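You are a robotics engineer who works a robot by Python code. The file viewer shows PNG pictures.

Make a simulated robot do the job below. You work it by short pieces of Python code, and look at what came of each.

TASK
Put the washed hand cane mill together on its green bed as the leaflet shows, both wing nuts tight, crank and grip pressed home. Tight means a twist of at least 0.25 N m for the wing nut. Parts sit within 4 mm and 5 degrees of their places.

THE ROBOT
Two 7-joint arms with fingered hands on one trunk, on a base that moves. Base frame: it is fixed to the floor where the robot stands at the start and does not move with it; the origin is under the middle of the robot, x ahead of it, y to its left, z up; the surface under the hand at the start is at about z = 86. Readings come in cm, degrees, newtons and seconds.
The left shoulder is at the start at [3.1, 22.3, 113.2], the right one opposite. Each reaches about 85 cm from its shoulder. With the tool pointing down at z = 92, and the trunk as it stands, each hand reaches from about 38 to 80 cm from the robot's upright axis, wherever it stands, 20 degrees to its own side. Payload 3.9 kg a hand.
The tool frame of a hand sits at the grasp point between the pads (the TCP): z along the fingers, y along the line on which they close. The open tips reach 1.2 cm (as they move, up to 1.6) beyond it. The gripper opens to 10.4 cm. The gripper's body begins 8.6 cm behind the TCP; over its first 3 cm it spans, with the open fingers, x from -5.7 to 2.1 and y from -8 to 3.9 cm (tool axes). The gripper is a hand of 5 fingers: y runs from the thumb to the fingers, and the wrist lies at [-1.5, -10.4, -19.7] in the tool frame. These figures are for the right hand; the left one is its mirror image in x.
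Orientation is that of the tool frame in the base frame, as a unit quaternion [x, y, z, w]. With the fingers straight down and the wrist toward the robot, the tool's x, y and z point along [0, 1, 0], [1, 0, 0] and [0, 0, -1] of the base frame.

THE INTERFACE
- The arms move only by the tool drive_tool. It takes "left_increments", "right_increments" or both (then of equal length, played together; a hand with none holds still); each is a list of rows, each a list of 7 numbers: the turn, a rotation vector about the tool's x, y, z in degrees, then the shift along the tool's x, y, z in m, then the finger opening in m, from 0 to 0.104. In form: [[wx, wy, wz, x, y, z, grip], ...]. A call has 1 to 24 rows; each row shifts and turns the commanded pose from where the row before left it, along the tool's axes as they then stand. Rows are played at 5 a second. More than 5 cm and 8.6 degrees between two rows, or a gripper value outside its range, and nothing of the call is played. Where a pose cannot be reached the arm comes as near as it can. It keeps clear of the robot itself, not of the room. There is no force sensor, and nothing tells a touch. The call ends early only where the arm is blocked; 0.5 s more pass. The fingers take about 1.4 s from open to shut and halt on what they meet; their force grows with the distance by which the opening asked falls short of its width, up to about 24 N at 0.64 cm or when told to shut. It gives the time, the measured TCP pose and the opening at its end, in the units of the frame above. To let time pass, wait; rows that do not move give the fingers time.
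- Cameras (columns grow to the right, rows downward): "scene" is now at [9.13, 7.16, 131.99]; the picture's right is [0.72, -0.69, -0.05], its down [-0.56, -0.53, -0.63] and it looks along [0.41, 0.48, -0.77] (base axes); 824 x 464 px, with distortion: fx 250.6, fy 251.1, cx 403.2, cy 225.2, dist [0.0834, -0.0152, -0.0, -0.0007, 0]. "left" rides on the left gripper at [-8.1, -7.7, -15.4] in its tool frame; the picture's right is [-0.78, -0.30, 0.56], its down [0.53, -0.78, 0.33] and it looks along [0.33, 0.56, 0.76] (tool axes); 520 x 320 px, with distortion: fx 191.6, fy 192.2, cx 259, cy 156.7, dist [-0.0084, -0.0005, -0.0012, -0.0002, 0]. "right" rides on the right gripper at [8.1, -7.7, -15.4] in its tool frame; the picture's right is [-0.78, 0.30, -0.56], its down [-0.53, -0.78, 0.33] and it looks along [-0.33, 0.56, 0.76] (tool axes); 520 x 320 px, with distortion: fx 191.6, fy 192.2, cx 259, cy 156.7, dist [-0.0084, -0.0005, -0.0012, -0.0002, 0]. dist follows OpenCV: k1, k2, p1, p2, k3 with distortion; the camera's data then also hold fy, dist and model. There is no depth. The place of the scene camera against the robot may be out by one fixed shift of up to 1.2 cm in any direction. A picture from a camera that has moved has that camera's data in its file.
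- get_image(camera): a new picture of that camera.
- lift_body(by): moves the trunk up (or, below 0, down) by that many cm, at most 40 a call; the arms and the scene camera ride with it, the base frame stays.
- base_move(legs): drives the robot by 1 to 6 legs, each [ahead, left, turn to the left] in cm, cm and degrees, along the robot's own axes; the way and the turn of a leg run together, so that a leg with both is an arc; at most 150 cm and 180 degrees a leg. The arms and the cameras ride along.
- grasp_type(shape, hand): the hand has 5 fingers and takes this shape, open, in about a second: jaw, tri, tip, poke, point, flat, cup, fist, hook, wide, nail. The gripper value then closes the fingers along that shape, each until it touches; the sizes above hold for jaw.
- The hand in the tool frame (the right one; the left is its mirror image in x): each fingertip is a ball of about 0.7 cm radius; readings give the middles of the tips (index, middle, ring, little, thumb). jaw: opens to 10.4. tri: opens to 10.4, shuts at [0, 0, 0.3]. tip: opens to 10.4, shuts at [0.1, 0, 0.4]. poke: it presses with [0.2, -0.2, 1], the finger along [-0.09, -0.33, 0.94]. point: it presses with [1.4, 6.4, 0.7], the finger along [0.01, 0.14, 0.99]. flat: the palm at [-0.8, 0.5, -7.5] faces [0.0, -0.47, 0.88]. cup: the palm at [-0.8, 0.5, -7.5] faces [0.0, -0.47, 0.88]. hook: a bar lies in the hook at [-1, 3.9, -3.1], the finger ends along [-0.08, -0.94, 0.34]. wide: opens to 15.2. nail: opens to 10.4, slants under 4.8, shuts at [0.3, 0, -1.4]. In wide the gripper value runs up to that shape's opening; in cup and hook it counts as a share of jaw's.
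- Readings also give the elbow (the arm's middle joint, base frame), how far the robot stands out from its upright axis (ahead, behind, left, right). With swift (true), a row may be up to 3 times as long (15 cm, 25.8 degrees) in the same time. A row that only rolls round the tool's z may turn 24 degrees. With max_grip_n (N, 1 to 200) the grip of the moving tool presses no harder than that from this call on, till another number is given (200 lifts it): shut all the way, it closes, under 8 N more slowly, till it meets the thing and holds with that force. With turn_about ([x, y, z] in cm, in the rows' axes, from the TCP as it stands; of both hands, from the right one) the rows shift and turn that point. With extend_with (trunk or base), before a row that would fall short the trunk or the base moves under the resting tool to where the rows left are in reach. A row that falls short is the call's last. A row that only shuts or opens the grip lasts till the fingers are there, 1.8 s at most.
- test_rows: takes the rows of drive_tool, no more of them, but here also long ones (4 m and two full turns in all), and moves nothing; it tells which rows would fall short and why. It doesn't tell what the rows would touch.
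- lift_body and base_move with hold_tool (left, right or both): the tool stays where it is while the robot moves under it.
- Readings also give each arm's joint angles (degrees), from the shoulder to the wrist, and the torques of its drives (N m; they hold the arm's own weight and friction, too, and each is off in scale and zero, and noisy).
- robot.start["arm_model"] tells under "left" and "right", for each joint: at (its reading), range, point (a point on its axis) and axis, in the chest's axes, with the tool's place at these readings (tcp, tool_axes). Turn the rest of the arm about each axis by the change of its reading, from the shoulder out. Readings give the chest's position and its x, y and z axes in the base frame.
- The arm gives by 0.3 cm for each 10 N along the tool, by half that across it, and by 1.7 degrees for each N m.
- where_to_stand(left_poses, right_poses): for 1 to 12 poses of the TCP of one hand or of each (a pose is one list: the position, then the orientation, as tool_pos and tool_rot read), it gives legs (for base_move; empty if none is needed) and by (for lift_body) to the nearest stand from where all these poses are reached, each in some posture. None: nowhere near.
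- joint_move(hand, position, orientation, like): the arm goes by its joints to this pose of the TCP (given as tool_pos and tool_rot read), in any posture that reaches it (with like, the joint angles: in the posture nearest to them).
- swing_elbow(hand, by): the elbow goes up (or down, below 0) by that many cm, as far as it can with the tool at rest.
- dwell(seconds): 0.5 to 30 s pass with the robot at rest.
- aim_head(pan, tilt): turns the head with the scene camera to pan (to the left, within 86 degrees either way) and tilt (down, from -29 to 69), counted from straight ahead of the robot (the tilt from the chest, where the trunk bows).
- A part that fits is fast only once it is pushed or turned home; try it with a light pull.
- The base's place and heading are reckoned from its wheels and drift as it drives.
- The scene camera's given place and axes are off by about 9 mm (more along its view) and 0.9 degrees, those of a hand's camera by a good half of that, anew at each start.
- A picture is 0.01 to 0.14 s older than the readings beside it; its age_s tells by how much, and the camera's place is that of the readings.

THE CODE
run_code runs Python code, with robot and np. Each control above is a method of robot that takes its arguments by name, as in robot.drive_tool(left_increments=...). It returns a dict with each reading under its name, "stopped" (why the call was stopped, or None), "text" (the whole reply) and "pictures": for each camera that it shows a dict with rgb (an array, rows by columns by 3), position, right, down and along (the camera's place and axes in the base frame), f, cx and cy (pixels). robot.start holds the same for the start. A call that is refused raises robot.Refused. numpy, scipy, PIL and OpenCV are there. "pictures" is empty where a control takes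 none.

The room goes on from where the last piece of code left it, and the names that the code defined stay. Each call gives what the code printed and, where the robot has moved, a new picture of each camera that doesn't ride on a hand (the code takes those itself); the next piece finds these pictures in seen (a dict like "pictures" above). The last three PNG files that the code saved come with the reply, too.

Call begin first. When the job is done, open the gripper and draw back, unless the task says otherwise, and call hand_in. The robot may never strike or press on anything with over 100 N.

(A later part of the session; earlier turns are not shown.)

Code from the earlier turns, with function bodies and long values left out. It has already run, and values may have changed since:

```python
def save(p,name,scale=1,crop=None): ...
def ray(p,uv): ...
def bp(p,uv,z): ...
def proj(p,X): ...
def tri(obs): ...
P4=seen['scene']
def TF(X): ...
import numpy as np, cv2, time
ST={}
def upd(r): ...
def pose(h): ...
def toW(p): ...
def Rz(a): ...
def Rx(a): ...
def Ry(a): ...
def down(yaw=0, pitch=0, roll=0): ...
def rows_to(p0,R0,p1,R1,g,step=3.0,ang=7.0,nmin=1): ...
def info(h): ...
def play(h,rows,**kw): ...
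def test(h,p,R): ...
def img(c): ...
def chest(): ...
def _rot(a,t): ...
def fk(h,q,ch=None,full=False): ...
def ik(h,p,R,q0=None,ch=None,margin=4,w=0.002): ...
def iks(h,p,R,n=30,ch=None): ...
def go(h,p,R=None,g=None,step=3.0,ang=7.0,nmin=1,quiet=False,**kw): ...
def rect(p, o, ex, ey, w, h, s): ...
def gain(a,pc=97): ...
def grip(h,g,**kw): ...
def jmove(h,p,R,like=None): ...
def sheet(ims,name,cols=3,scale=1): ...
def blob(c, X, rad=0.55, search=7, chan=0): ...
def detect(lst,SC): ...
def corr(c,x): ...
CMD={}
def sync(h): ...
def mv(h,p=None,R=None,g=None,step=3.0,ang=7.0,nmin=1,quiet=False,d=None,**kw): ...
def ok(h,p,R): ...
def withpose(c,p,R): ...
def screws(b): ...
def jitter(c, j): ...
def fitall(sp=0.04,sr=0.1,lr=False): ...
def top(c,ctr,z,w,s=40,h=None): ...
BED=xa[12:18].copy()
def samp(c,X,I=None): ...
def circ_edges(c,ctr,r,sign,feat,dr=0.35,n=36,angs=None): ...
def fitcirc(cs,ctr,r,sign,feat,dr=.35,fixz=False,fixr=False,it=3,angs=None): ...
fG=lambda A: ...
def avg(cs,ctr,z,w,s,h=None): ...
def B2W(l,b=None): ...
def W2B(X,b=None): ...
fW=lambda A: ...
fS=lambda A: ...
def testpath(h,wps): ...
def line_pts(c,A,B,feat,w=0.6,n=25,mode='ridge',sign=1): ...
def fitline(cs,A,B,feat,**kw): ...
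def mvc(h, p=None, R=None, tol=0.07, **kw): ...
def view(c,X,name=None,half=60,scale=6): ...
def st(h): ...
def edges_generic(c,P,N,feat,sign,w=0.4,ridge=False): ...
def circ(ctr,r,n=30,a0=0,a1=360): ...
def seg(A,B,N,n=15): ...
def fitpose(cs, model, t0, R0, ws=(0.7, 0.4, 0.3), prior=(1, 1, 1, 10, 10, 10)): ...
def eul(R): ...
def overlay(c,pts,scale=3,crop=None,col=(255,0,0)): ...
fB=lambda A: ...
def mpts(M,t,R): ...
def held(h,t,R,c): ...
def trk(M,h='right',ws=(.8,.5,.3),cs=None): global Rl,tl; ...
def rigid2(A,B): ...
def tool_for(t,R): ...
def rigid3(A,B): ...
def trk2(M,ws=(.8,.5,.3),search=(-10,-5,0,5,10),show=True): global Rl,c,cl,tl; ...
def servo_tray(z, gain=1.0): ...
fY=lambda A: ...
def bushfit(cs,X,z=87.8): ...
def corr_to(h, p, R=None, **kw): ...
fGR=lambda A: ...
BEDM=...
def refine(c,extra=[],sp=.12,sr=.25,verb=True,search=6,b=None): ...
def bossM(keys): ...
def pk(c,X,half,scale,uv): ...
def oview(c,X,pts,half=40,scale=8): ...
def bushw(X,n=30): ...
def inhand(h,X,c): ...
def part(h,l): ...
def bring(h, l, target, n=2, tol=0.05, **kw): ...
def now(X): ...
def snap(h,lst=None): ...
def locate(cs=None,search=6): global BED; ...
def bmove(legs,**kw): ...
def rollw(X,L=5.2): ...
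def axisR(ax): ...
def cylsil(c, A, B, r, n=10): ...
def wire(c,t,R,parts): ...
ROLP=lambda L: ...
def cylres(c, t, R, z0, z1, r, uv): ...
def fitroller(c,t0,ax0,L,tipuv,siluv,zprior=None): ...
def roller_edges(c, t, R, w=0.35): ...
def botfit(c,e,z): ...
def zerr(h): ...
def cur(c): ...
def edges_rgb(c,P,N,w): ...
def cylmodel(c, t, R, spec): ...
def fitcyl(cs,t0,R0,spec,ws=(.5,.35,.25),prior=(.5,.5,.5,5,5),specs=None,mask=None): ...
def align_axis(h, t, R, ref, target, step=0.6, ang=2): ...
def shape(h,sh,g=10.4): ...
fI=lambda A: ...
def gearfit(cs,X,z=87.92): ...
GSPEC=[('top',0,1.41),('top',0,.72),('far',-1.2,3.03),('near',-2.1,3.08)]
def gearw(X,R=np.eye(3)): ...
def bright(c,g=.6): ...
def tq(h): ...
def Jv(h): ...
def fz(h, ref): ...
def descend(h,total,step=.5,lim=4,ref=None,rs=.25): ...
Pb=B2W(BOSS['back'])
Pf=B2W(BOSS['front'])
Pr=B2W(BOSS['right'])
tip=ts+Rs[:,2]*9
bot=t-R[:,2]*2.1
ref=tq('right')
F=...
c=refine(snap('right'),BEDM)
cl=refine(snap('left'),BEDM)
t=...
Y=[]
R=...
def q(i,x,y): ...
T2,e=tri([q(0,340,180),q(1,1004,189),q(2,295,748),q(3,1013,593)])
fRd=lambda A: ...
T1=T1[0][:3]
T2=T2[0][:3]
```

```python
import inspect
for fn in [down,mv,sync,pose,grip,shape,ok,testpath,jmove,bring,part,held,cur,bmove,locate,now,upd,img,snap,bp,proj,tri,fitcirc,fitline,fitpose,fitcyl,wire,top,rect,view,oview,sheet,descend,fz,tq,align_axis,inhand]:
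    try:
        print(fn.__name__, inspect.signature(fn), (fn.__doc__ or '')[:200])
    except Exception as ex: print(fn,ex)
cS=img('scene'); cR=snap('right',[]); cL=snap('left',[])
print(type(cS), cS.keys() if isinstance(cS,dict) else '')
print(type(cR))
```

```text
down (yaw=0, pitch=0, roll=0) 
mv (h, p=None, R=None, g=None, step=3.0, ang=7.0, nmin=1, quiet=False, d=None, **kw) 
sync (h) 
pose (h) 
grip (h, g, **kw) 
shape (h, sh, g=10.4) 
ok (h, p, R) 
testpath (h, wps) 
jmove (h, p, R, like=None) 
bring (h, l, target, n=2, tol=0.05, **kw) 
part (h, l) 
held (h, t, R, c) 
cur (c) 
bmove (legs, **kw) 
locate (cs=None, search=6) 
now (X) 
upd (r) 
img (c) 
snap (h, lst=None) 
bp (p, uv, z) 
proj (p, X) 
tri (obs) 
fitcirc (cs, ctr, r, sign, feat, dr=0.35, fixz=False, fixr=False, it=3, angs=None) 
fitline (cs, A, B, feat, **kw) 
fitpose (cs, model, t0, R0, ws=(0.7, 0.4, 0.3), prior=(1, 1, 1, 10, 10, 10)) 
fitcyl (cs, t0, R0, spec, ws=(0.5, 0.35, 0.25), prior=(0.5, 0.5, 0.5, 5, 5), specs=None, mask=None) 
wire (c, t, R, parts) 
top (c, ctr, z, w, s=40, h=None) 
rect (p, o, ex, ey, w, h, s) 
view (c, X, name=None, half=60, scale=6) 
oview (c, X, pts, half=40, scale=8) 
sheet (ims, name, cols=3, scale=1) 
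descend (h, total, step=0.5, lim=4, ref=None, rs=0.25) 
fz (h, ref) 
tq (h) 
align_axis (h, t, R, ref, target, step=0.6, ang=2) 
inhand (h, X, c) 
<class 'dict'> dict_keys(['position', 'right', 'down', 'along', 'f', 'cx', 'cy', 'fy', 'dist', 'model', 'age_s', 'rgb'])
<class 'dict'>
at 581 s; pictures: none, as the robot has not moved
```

```python
from PIL import Image
Image.fromarray(cS['rgb']).resize((1648,928),Image.LANCZOS).save('s.png')
Image.fromarray(cR['rgb']).resize((1560,960),Image.LANCZOS).save('r.png')
Image.fromarray(cL['rgb']).resize((1560,960),Image.LANCZOS).save('l.png')
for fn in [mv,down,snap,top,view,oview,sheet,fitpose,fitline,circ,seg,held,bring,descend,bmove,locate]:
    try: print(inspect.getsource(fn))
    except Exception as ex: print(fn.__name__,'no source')
```

```text
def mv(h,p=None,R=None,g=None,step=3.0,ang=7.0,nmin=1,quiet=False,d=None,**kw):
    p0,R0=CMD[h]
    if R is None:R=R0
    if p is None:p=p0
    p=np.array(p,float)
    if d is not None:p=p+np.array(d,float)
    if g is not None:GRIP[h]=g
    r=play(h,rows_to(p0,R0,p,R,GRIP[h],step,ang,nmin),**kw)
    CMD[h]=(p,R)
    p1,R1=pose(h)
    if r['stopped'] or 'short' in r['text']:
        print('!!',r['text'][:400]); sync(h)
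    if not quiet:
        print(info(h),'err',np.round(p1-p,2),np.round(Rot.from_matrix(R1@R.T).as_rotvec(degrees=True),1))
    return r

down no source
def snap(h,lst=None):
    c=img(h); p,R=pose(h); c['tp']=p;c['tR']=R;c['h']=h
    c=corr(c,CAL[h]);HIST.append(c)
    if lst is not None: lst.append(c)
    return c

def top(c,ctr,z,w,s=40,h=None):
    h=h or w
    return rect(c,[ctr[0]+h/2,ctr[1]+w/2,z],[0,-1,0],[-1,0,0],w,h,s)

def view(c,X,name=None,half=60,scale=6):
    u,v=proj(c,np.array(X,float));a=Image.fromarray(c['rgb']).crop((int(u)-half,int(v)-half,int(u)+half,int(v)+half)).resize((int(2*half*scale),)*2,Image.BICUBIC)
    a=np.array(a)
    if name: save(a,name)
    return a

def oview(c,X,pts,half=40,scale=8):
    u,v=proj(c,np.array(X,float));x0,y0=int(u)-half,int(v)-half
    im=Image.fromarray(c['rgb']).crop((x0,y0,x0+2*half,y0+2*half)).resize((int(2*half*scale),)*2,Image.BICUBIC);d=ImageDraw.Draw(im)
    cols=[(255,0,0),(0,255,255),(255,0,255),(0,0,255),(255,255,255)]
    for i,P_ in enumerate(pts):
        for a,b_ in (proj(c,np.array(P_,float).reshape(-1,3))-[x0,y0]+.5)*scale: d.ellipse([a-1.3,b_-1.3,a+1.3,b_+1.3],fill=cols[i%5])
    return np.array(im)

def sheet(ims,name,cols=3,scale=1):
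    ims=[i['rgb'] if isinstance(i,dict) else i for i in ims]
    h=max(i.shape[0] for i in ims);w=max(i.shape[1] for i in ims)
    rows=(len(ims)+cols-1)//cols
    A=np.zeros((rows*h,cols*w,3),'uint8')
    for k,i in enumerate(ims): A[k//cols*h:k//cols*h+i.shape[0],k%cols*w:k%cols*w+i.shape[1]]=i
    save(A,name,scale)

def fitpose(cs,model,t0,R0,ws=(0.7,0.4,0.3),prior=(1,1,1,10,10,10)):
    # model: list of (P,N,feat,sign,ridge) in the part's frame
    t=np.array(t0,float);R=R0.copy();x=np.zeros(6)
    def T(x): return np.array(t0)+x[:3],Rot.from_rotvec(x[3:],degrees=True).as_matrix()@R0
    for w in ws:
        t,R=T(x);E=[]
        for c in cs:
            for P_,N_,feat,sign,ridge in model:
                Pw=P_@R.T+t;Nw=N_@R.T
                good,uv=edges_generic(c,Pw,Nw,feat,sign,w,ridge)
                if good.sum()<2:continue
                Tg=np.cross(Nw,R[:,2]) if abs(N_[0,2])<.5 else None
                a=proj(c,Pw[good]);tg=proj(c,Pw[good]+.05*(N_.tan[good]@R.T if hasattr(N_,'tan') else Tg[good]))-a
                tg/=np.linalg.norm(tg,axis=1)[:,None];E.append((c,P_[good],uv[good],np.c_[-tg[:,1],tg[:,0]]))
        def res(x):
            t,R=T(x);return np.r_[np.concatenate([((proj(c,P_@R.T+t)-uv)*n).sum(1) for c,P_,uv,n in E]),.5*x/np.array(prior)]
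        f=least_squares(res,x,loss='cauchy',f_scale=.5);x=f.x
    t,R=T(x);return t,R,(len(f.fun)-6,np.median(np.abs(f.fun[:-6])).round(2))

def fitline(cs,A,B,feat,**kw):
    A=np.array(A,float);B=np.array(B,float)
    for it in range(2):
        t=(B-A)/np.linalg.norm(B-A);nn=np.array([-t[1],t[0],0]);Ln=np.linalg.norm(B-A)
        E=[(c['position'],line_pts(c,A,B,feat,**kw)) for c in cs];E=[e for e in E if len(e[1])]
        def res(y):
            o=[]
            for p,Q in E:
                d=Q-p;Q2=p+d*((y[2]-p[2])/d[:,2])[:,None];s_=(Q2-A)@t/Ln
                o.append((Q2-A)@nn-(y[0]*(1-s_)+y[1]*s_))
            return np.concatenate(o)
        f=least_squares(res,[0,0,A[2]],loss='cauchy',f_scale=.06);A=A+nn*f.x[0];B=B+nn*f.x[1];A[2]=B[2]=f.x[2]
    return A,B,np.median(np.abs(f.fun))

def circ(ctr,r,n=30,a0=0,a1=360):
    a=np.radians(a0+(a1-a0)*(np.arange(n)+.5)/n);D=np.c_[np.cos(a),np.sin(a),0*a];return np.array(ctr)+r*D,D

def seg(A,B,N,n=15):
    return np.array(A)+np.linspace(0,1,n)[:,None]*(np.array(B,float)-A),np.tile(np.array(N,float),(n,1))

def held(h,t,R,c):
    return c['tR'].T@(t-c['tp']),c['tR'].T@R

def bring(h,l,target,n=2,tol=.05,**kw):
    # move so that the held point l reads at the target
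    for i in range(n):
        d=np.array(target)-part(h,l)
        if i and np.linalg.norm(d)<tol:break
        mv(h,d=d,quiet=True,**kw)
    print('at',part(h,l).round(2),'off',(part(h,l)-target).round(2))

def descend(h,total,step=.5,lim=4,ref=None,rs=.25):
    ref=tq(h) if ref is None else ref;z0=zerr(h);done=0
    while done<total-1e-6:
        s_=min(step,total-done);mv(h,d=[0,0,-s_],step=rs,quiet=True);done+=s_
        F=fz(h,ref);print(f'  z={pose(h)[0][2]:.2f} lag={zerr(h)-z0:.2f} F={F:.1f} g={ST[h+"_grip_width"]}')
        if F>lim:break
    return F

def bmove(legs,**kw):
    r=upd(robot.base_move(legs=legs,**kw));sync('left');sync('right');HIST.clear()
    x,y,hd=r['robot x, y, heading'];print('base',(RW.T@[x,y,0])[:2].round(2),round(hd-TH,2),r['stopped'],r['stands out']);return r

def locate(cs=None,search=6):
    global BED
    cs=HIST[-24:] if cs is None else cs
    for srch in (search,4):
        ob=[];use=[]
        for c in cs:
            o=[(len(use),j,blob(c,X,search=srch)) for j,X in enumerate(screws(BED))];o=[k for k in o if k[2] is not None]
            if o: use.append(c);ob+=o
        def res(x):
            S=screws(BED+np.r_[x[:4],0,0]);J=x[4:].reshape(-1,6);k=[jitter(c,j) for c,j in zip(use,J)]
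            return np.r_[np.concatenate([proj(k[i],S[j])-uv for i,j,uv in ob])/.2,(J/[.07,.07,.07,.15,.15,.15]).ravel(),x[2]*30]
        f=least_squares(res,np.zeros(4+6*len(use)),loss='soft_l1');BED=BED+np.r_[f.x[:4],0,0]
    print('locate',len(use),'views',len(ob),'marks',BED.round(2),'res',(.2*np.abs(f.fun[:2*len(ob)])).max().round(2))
at 581 s; pictures: s.png, r.png, l.png
```

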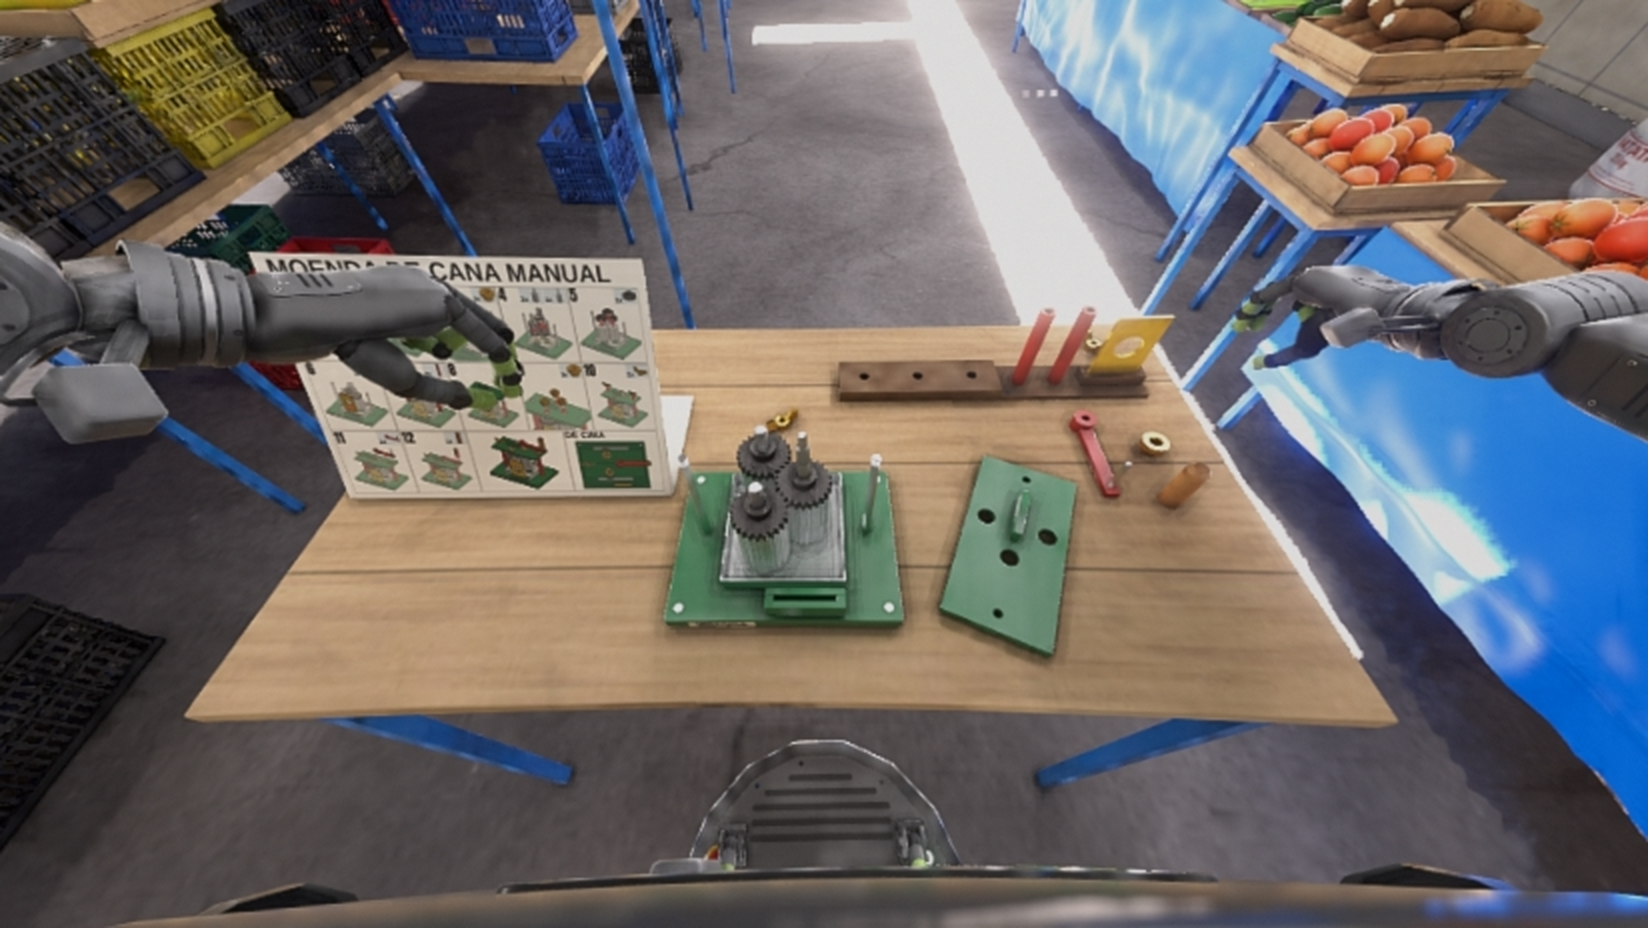

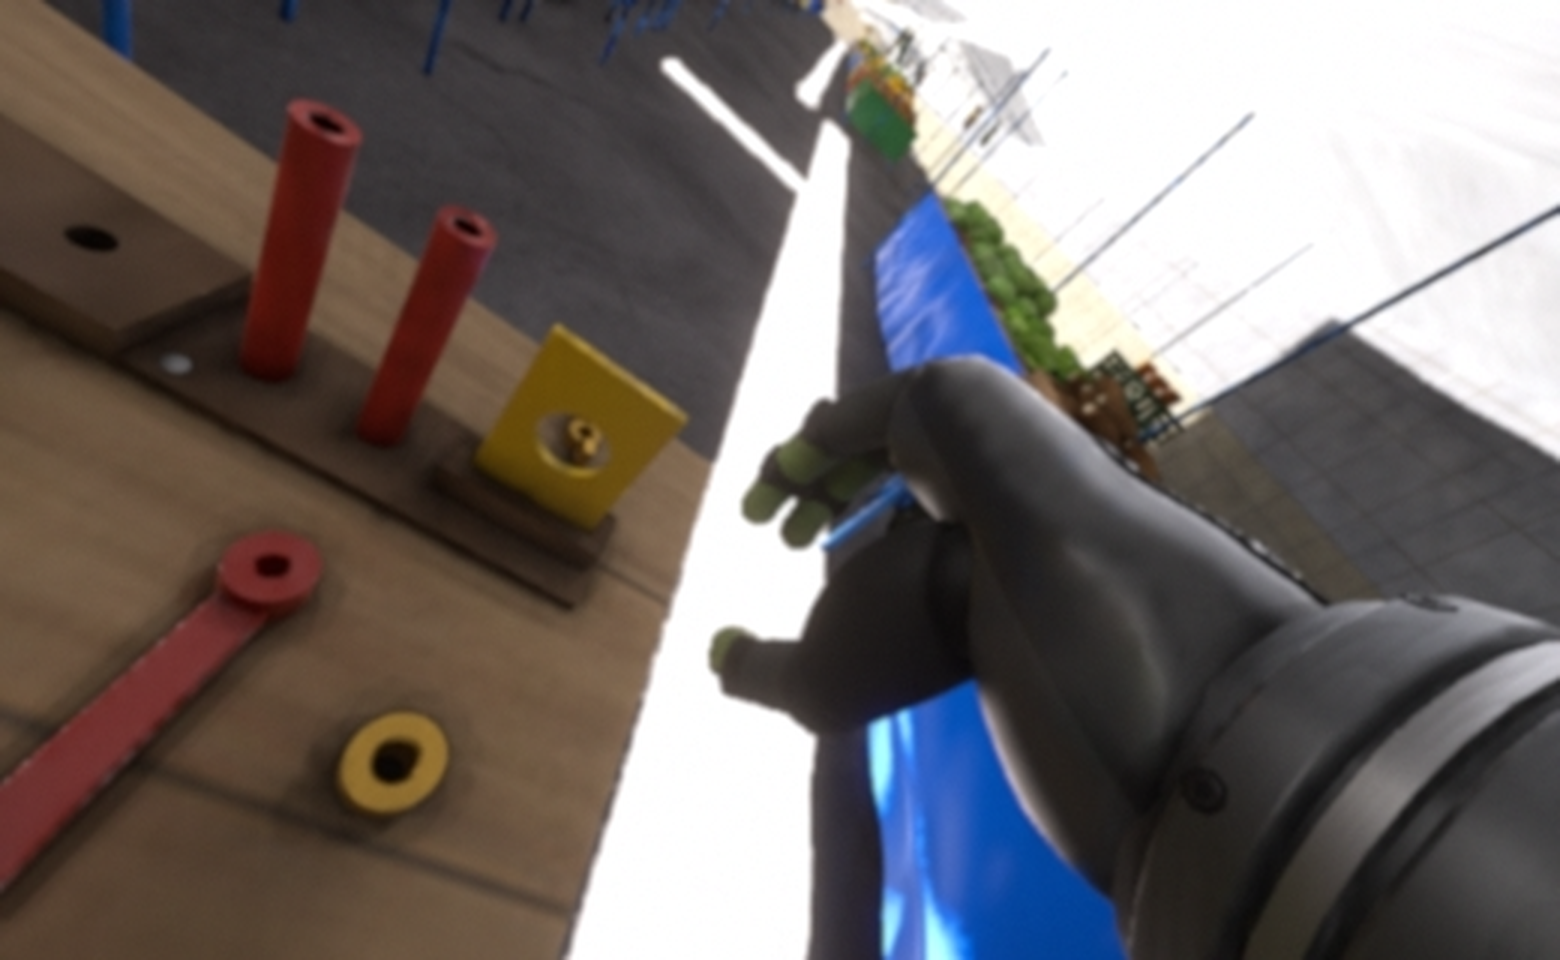

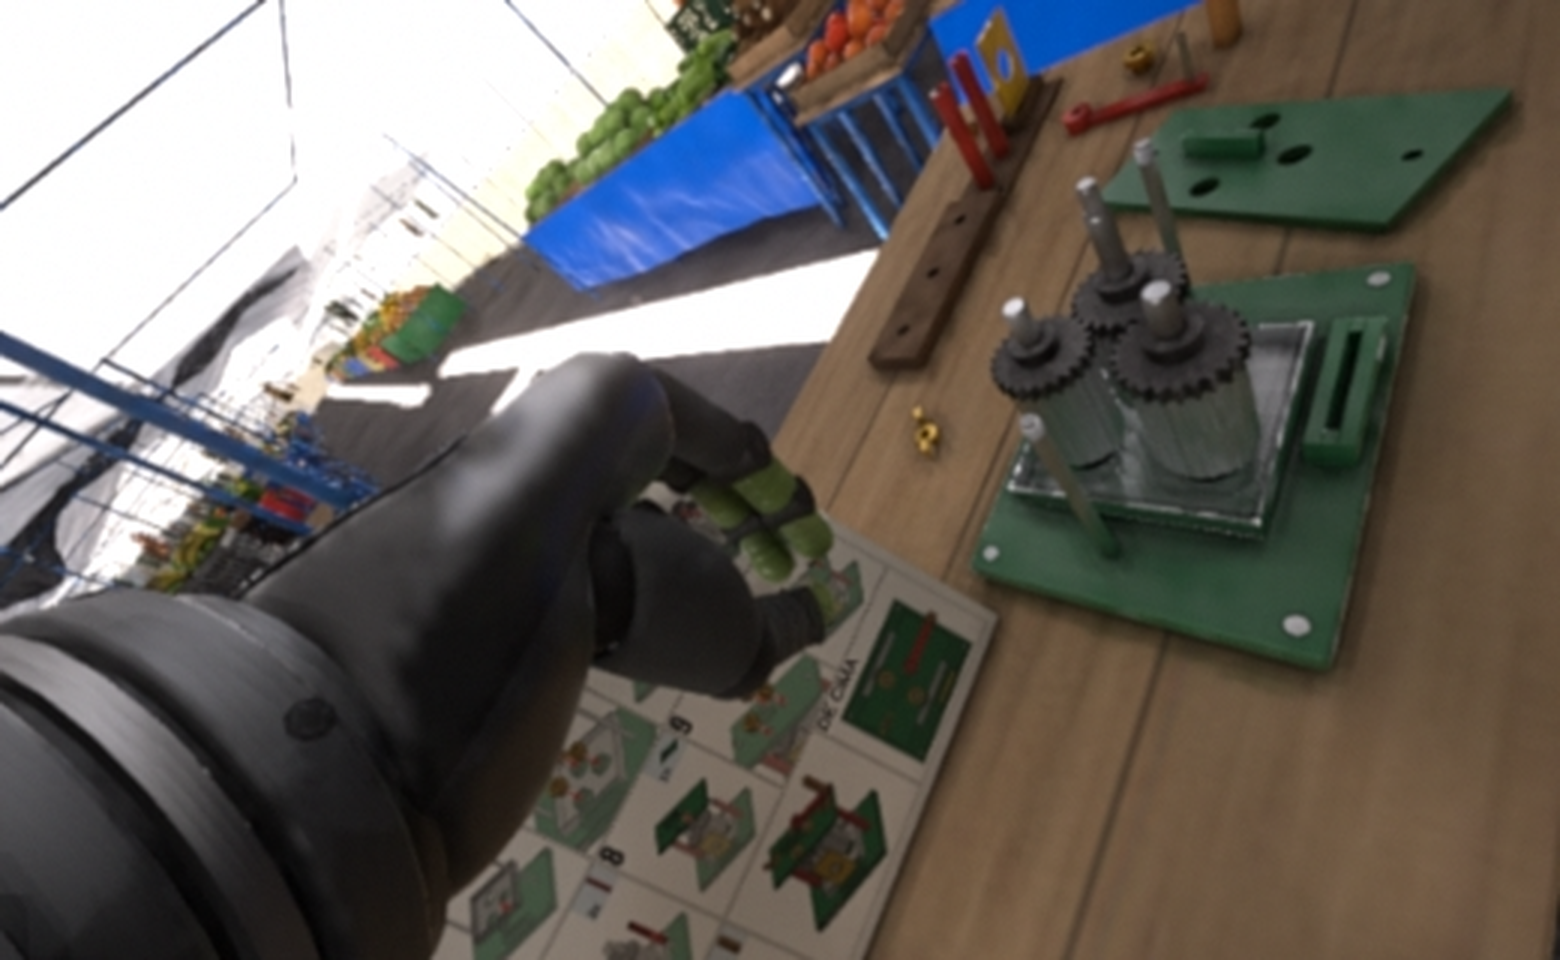

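```python
print(down(0,0).round(2),down(0,20).round(2))
SL=now([36.88,30.12,90.1]);print('slot',SL.round(2),BED.round(2))
for p in ([73.5,-17.5,97.5],[73.5,-17.5,106],[SL[0],SL[1],110],[SL[0],SL[1],98.5]):
    print(p,ok('right',p,down(0,0)))
YV=[cR]
mv('right',[66,-20,108],down(0,10)); snap('right',YV)
mv('right',[73.5,-17.55,105],down(0,0)); snap('right',YV)
sheet([view(c,[73.5,-17.5,94],half=60,scale=5) for c in YV],'a.png',3)
```

```text
[[ 0.  1.  0.]
 [ 1.  0.  0.]
 [ 0.  0. -1.]] [[ 0.    0.94  0.34]
 [ 1.    0.    0.  ]
 [ 0.    0.34 -0.94]]
slot [36.79 30.17 90.09] [45.47 32.53 88.   -0.94 23.97 17.67]
[73.5, -17.5, 97.5] True
[73.5, -17.5, 106] True
[np.float64(36.79345832554219), np.float64(30.165736505410145), 110] True
[np.float64(36.79345832554219), np.float64(30.165736505410145), 98.5] True
right p=[ 65.68 -19.86 107.82] yaw,pitch,roll=[-0.1 10.1  0.1] g=3.34 q=[77.5, 70.3, -74.9, 79.1, 76.2, -46.0, 12.2] elbow=[ 22. -24. 124.] err [-0.32  0.14 -0.18] [ 0.1 -0.1 -0.1]
right p=[ 73.41 -17.52 104.8 ] yaw,pitch,roll=[ 0.2  0.3 -0.2] g=3.34 q=[81.3, 47.1, -74.2, 46.4, 80.0, -55.4, -1.6] elbow=[ 32. -16. 124.] err [-0.09  0.03 -0.2 ] [-0.2 -0.3  0.2]
at 584 s; pictures: scene, a.png
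```

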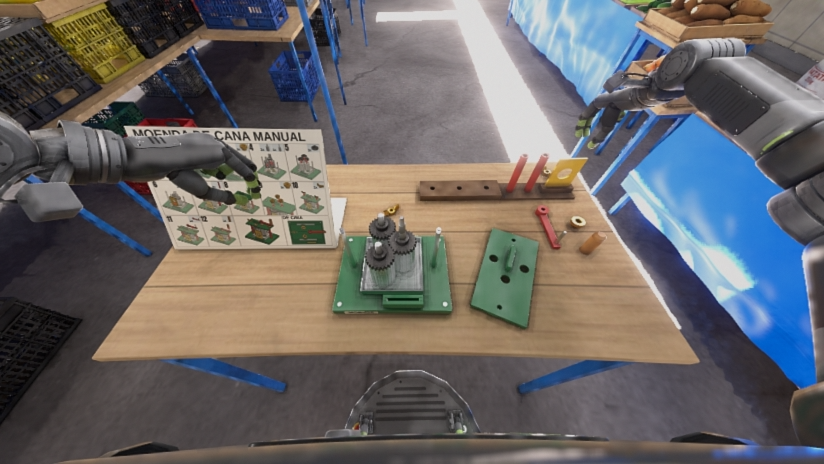

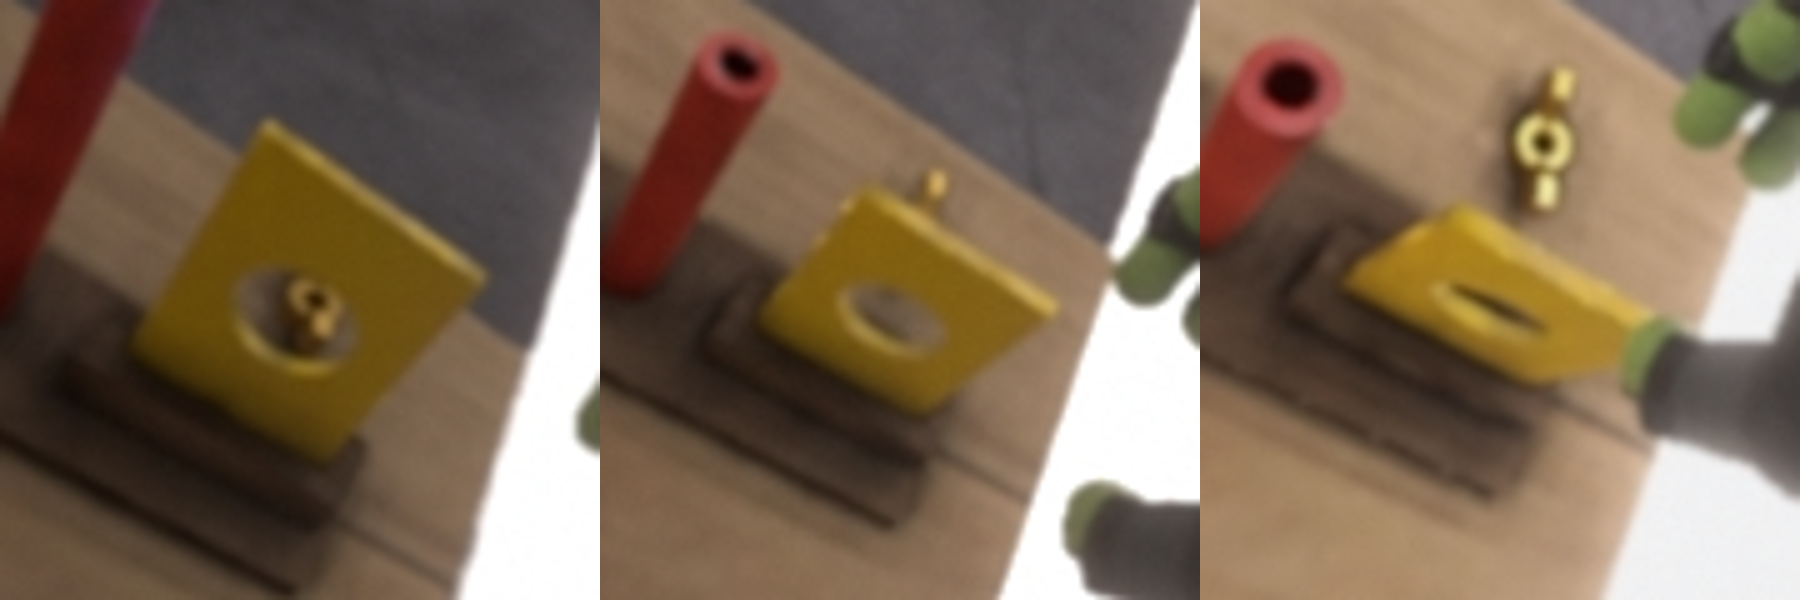

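```python
def unview(c,X,xy,half=60,scale=5):
    u,v=proj(c,np.array(X,float));return np.array([int(u)-half+(xy[0]%(2*half*scale))/scale-.5,int(v)-half+(xy[1]%(2*half*scale))/scale-.5])
X=[73.5,-17.5,94]
def T3(pts,cs=None,X_=None,half=60,scale=5):
    cs=cs or YV;X_=X if X_ is None else X_
    return tri([(c,unview(c,X_,p,half,scale)) for c,p in zip(cs,pts) if p is not None])
print(T3([(270,121),(869,184),(1462,203)]))
print(T3([(262,132),(860,197),(1447,222)]))
print(T3([(487,277),(1059,305),None]))
print(T3([(133,350),(758,320),(1343,283)]))
print(T3([(323,466),(922,417),(1540,386)]))
def boxpts(t,R,lo,hi,n=14):
    P=[]
    for ax in range(3):
        o=[i for i in range(3) if i!=ax]
        for a in (lo,hi):
            for b in (lo,hi):
                Q=np.zeros((n,3));Q[:,ax]=np.linspace(lo[ax],hi[ax],n);Q[:,o[0]]=a[o[0]];Q[:,o[1]]=b[o[1]];P.append(Q)
    return np.concatenate(P)@R.T+t
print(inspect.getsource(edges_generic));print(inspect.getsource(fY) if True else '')
```

```text
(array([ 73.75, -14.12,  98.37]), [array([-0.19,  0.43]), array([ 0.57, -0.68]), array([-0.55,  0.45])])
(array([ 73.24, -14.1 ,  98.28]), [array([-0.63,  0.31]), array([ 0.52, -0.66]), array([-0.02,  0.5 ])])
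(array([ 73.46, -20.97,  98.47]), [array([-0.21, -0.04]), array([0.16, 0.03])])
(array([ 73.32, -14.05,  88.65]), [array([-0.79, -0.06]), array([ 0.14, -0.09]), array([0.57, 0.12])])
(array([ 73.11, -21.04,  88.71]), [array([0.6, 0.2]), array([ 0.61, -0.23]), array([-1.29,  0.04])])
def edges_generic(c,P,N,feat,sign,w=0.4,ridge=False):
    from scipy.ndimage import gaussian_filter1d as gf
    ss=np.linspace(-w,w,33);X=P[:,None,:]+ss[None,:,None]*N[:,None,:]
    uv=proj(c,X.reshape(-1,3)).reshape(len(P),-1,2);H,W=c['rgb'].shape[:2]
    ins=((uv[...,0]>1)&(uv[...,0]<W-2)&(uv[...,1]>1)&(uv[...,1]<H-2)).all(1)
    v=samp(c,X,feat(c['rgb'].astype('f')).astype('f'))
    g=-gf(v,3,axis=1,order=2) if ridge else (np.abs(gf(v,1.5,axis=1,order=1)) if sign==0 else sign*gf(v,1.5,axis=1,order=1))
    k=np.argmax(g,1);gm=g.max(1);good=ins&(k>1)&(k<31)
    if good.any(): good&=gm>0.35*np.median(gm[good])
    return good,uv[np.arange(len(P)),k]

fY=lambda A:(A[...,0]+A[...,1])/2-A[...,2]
at 584 s; pictures: none, as the robot has not moved
```

```python
YP=np.array([73.45,-17.55,98.4])
mv('right',[YP[0],YP[1],101.5],down(-1,0),g=2.6)
mv('right',[YP[0],YP[1],97.3],step=1.5)
bring('right',np.zeros(3),np.array([YP[0],YP[1],97.2]))
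print({k:v for k,v in ST.items() if 'tip' in k and 'right' in k})
c=snap('right',YV)
a=view(c,[73.5,-17.5,96],half=70,scale=5)
grip('right',0,max_grip_n=200);upd(robot.dwell(seconds=0.8));print(info('right'))
print({k:v for k,v in ST.items() if 'tip' in k and 'right' in k})
c=snap('right',YV)
sheet([a,view(c,[73.5,-17.5,96],half=70,scale=5)],'a.png',2)
```

```text
right p=[ 73.3  -17.48 101.32] yaw,pitch,roll=[-1.   0.  -0.3] g=2.56 q=[77.7, 46.8, -74.0, 46.2, 79.1, -52.0, -0.3] elbow=[ 33. -16. 122.] err [-0.15  0.07 -0.18] [-0.3 -0.   0. ]
right p=[ 73.31 -17.62  97.22] yaw,pitch,roll=[-1.   0.  -0.3] g=2.56 q=[73.3, 45.0, -73.0, 42.9, 79.5, -47.8, -2.4] elbow=[ 33. -15. 120.] err [-0.14 -0.07 -0.08] [-0.3 -0.   0. ]
at [ 73.46 -17.55  97.15] off [ 0.01 -0.   -0.05]
{'right_fingertips': [[0.93, 1.99, 0.37], [-0.93, 2.1, 0.41], [-2.46, -0.65, -5.52], [-3.58, -0.83, -6.16], [0.02, -2.14, 0.34]]}
right p=[ 73.53 -17.53  97.25] yaw,pitch,roll=[-1.2 -0.  -0.2] g=0.0 q=[73.6, 44.2, -72.7, 41.6, 79.7, -47.9, -3.2] elbow=[ 33. -15. 120.]
{'right_fingertips': [[1.12, 0.66, 0.47], [-0.92, 0.67, 0.27], [-2.49, -0.61, -6.34], [-3.61, -0.72, -6.8], [0.07, -0.85, 0.34]]}
at 590 s; pictures: scene, a.png
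```

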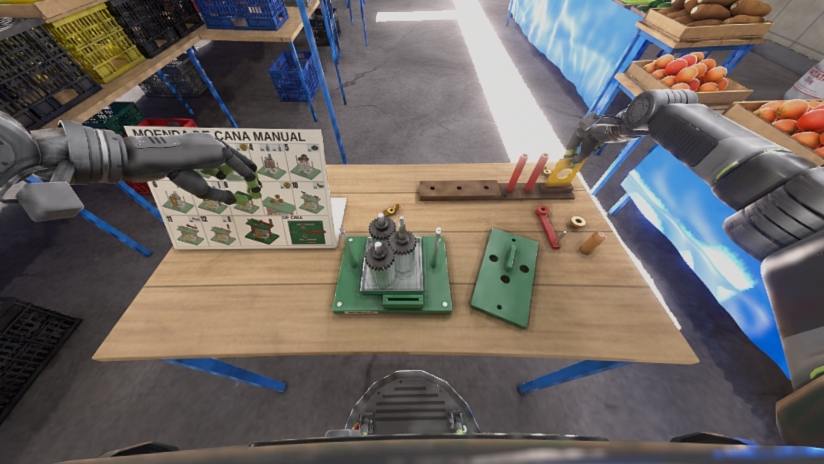

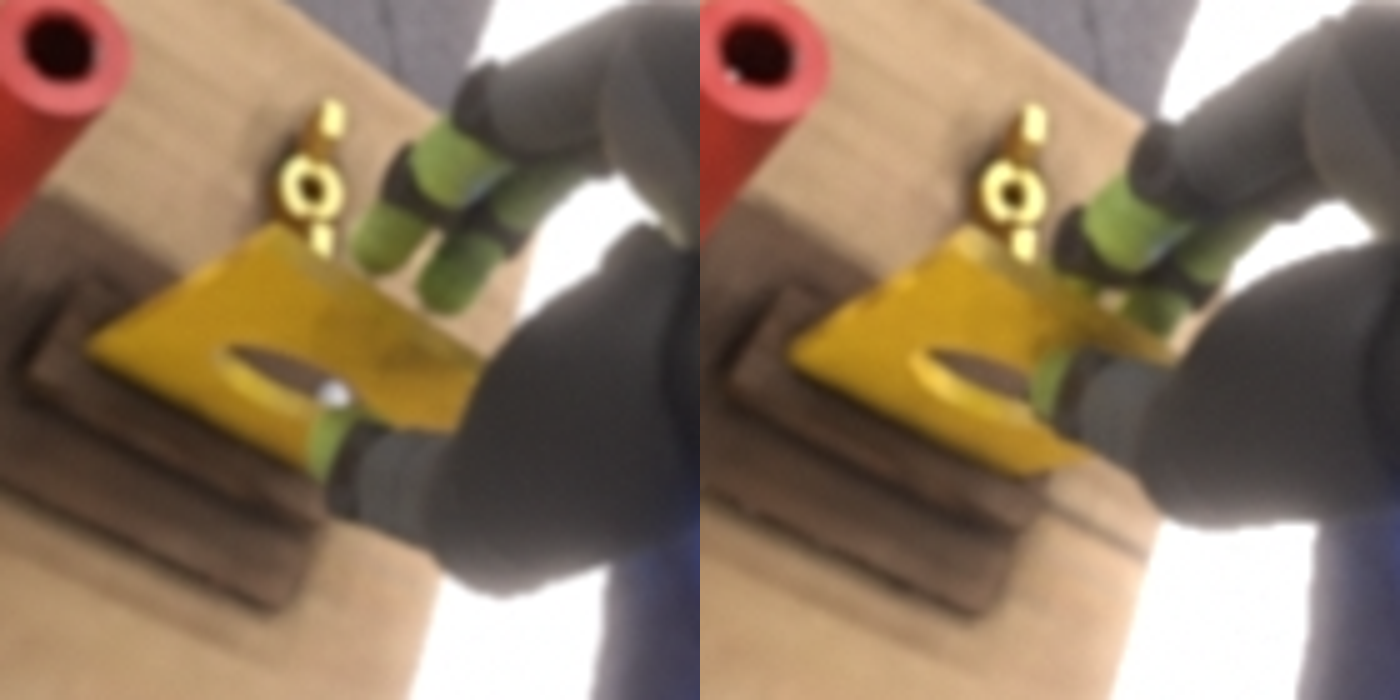

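```python
ref=tq('right')
mv('right',d=[0,0,1.0],step=.4);print('F',fz('right',ref))
mv('right',d=[0,0,4.0],step=.8)
print({k:v for k,v in ST.items() if 'tip' in k and 'right' in k})
c=snap('right',YV);c2=img('scene')
sheet([view(c,[73.5,-17.5,99],half=70,scale=5),view(c2,[73.5,-17.5,97],half=50,scale=7)],'a.png',2)
```

```text
right p=[ 73.54 -17.64  98.22] yaw,pitch,roll=[-1.2 -0.  -0.2] g=0.0 q=[74.5, 44.7, -72.6, 42.5, 79.1, -49.1, -2.4] elbow=[ 33. -15. 121.] err [-0.15 -0.07 -0.18] [-0.2  0.  -0.2]
F -2.0236424017938255
right p=[ 73.57 -17.45 102.25] yaw,pitch,roll=[-0.9  0.  -0.3] g=0.0 q=[77.9, 46.1, -71.9, 45.3, 77.9, -53.5, -1.0] elbow=[ 33. -16. 122.] err [-0.12  0.12 -0.15] [-0.3 -0.   0.1]
{'right_fingertips': [[1.02, 0.59, 0.38], [-0.61, 0.82, 0.38], [-2.47, -0.42, -6.49], [-3.67, -0.5, -7.16], [0.07, -0.85, 0.34]]}
at 592 s; pictures: scene, a.png
```

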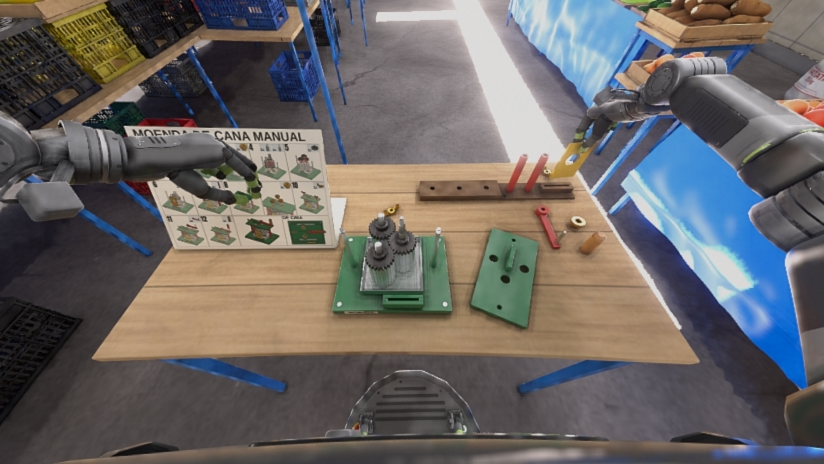

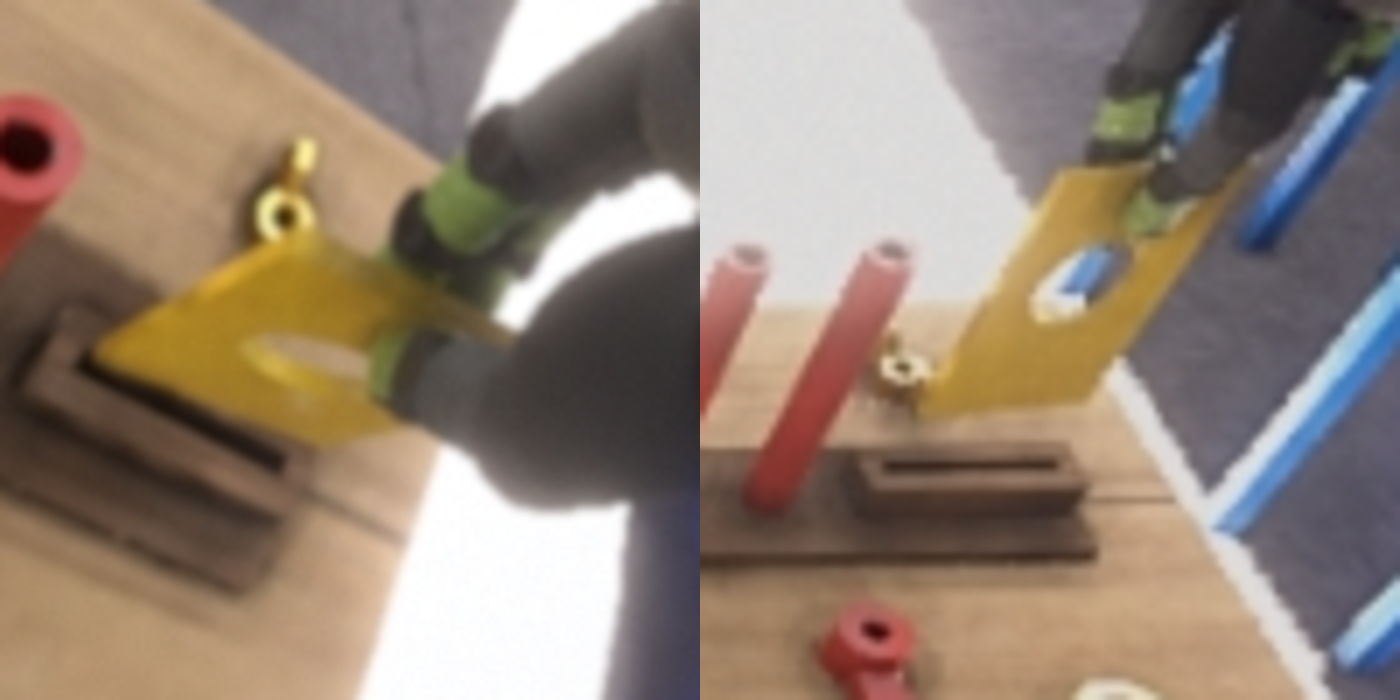

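```python
W=[([73.5,-17.5,107],down(-1,0)),([55,-14,107],down(-1,0)),([36,4,107],down(-1,0)),([35.5,30.17,105],down(-1,0))]
print(testpath('right',W))
for p,R in W: mv('right',p,R,step=2.5)
print({k:v for k,v in ST.items() if 'tip' in k and 'right' in k})
YV=[];cR=snap('right',YV);cL=snap('left',YV)
sheet([view(cR,[36,30,96],half=70,scale=6),view(cL,[36,30,96],half=70,scale=6)],'a.png',2)
```

```text
7 right hand would fall short: row 5, 6, 7 (row 5: joint 4 at its end (1 is at the shoulder); short by 7.5 cm and 0.0 degrees; another posture of the arm reaches the last pose; with extend_with the robot looks for a place from which the rows are in reach)
False
right p=[ 73.22 -17.49 106.84] yaw,pitch,roll=[-1.  -0.1 -0.3] g=0.0 q=[83.1, 47.5, -73.6, 47.6, 78.4, -58.0, 0.4] elbow=[ 32. -16. 124.] err [-0.28  0.01 -0.16] [-0.3  0.1 -0. ]
right p=[ 54.79 -13.94 106.72] yaw,pitch,roll=[-1.   0.  -0.3] g=0.0 q=[73.9, 81.2, -72.2, 105.4, 70.5, -59.4, 29.7] elbow=[ 16. -26. 125.] err [-0.21  0.06 -0.28] [-0.3 -0.  -0. ]
!! time_s: 598.4
left_tool_pos: [22.68, 68.69, 113.86]
left_tool_rot: [0.831, 0.54, 0.073, 0.112]
left_grip_width: 0.65
left_shape: tri
left_fingertips: [[-0.82, 1.06, 0.39], [0.87, 1.01, 0.46], [2.53, -0.65, -5.56], [3.84, -0.75, -6.1], [0.0, -1.13, 0.24]]
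left_joint angles: [62.8, 89.4, -55.2, 125.4, 104.4, -44.9, -13.1]
left_joint torques: [6.71, 5.42, 7.23, -0.58, 0.19, 0.85, 0.03]
left_elbow: [-
right p=[ 41.11  -0.92 106.57] yaw,pitch,roll=[-1.   0.1 -0.3] g=0.0 q=[70.6, 87.5, -70.8, 144.0, 56.7, -71.9, 62.9] elbow=[ 12. -27. 126.] err [ 5.11 -4.92 -0.43] [-0.3 -0.1 -0. ]
!! time_s: 598.7
left_tool_pos: [22.7, 68.57, 113.91]
left_tool_rot: [0.831, 0.54, 0.073, 0.112]
left_grip_width: 0.65
left_shape: tri
left_fingertips: [[-0.82, 1.06, 0.39], [0.87, 1.01, 0.46], [2.53, -0.65, -5.56], [3.84, -0.75, -6.1], [0.0, -1.13, 0.24]]
left_joint angles: [62.8, 89.5, -55.2, 125.4, 104.4, -44.9, -13.1]
left_joint torques: [6.82, 5.52, 7.41, -0.82, 0.14, 0.88, 0.01]
left_elbow: [-2
right p=[ 41.21  -0.69 106.69] yaw,pitch,roll=[-1.   0.  -0.3] g=0.0 q=[70.6, 86.9, -70.7, 144.0, 56.6, -72.3, 63.3] elbow=[ 13. -26. 126.] err [  5.71 -30.86   1.69] [-0.3 -0.  -0. ]
{'right_fingertips': [[0.82, 0.52, 0.34], [-1.15, 0.7, 0.3], [-2.47, -0.42, -6.49], [-3.67, -0.5, -7.16], [-0.18, -0.94, 0.22]]}
at 599 s; pictures: scene, a.png
```

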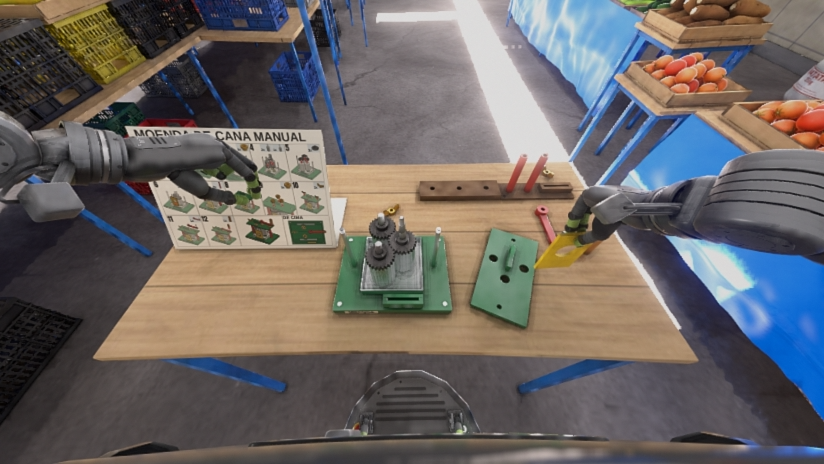

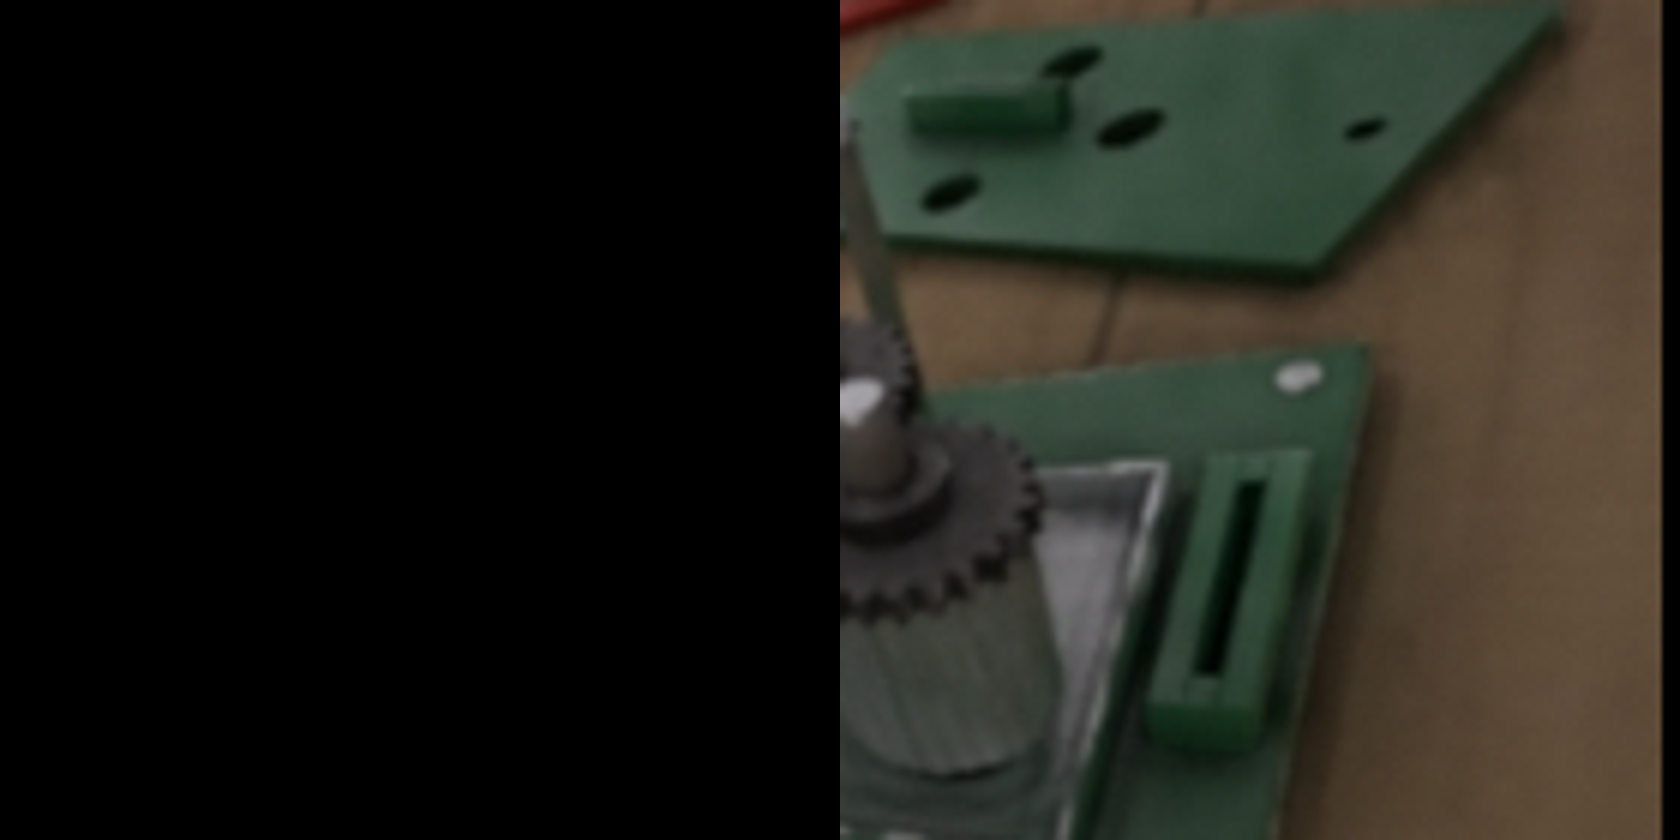

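```python
R=down(-1,0)
for W in ([[45,2,107],[44.5,12,107],[41,21,107],[36.5,28,107],[36,30.17,105]],[[45,2,112],[44,12,112],[41,21,112],[36.5,28,110],[36,30.17,105]]):
    print(testpath('right',[(p,R) for p in W]))
c=snap('right');save(view(c,pose('right')[0]-[0,0,4],half=70,scale=6),'a.png')
```

```text
5 every row is in reach
True
5 every row is in reach
True
at 599 s; pictures: scene, a.png
```

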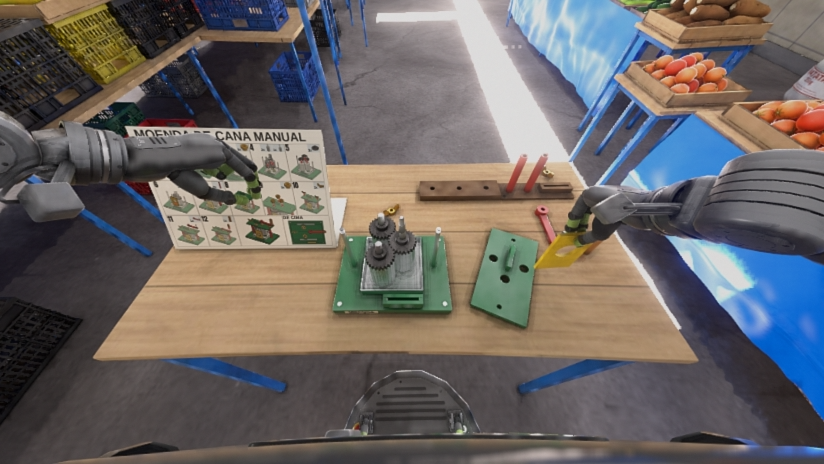

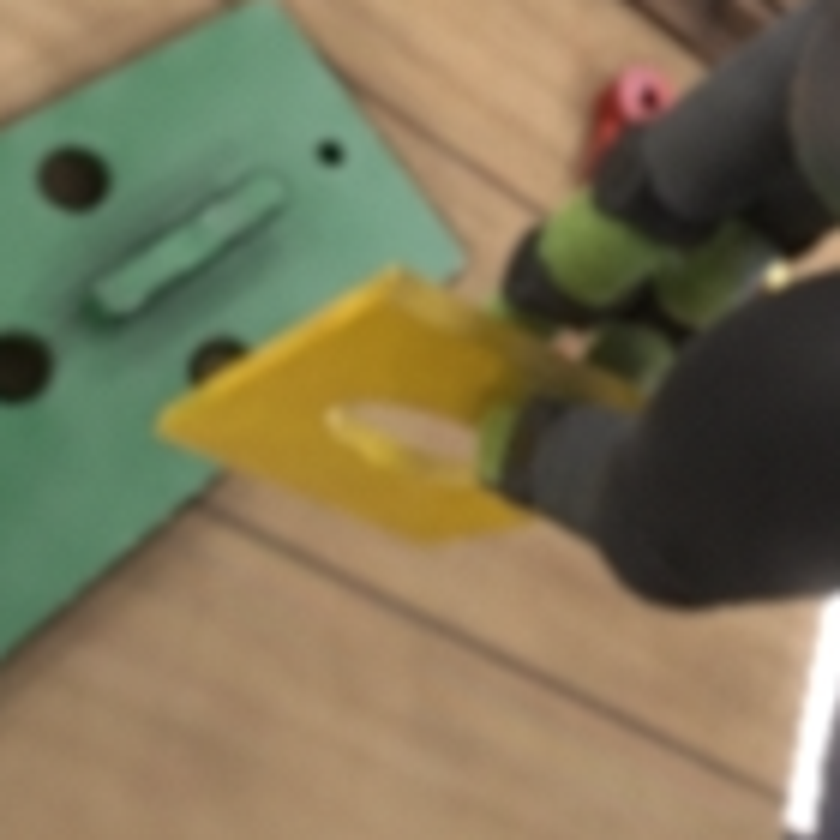

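```python
def go(h,W,R=None,step=2.5,**kw):
    W=[(w,CMD[h][1] if R is None else R) if not isinstance(w,tuple) else w for w in W]
    if not testpath(h,W): raise RuntimeError('path not in reach')
    for p,R_ in W:
        r=mv(h,p,R_,step=step,quiet=True,**kw)
        if r['stopped'] or 'short' in r['text']: raise RuntimeError('stopped')
    print(info(h))
def tips(h): print(ST[h+'_fingertips'])
go('right',[[45,2,113],[44,12,113],[41,21,113],[36.5,28,110],[36,30.17,105]],down(-1,0))
tips('right')
YV=[];cR=snap('right',YV);cL=snap('left',YV)
sheet([view(cR,[36,30,96],half=70,scale=6),view(cL,[36,30,96],half=70,scale=6)],'a.png',2)
```

```text
5 every row is in reach
right p=[ 36.    30.23 105.18] yaw,pitch,roll=[-1.  -0.2  0. ] g=0.0 q=[100.3, 8.5, -100.4, 134.9, 61.8, -99.3, 127.9] elbow=[ 41.   4. 132.]
[[0.85, 0.39, 0.41], [-1.15, 0.7, 0.3], [-2.47, -0.42, -6.49], [-3.67, -0.5, -7.16], [-0.18, -0.94, 0.22]]
at 607 s; pictures: scene, a.png
```

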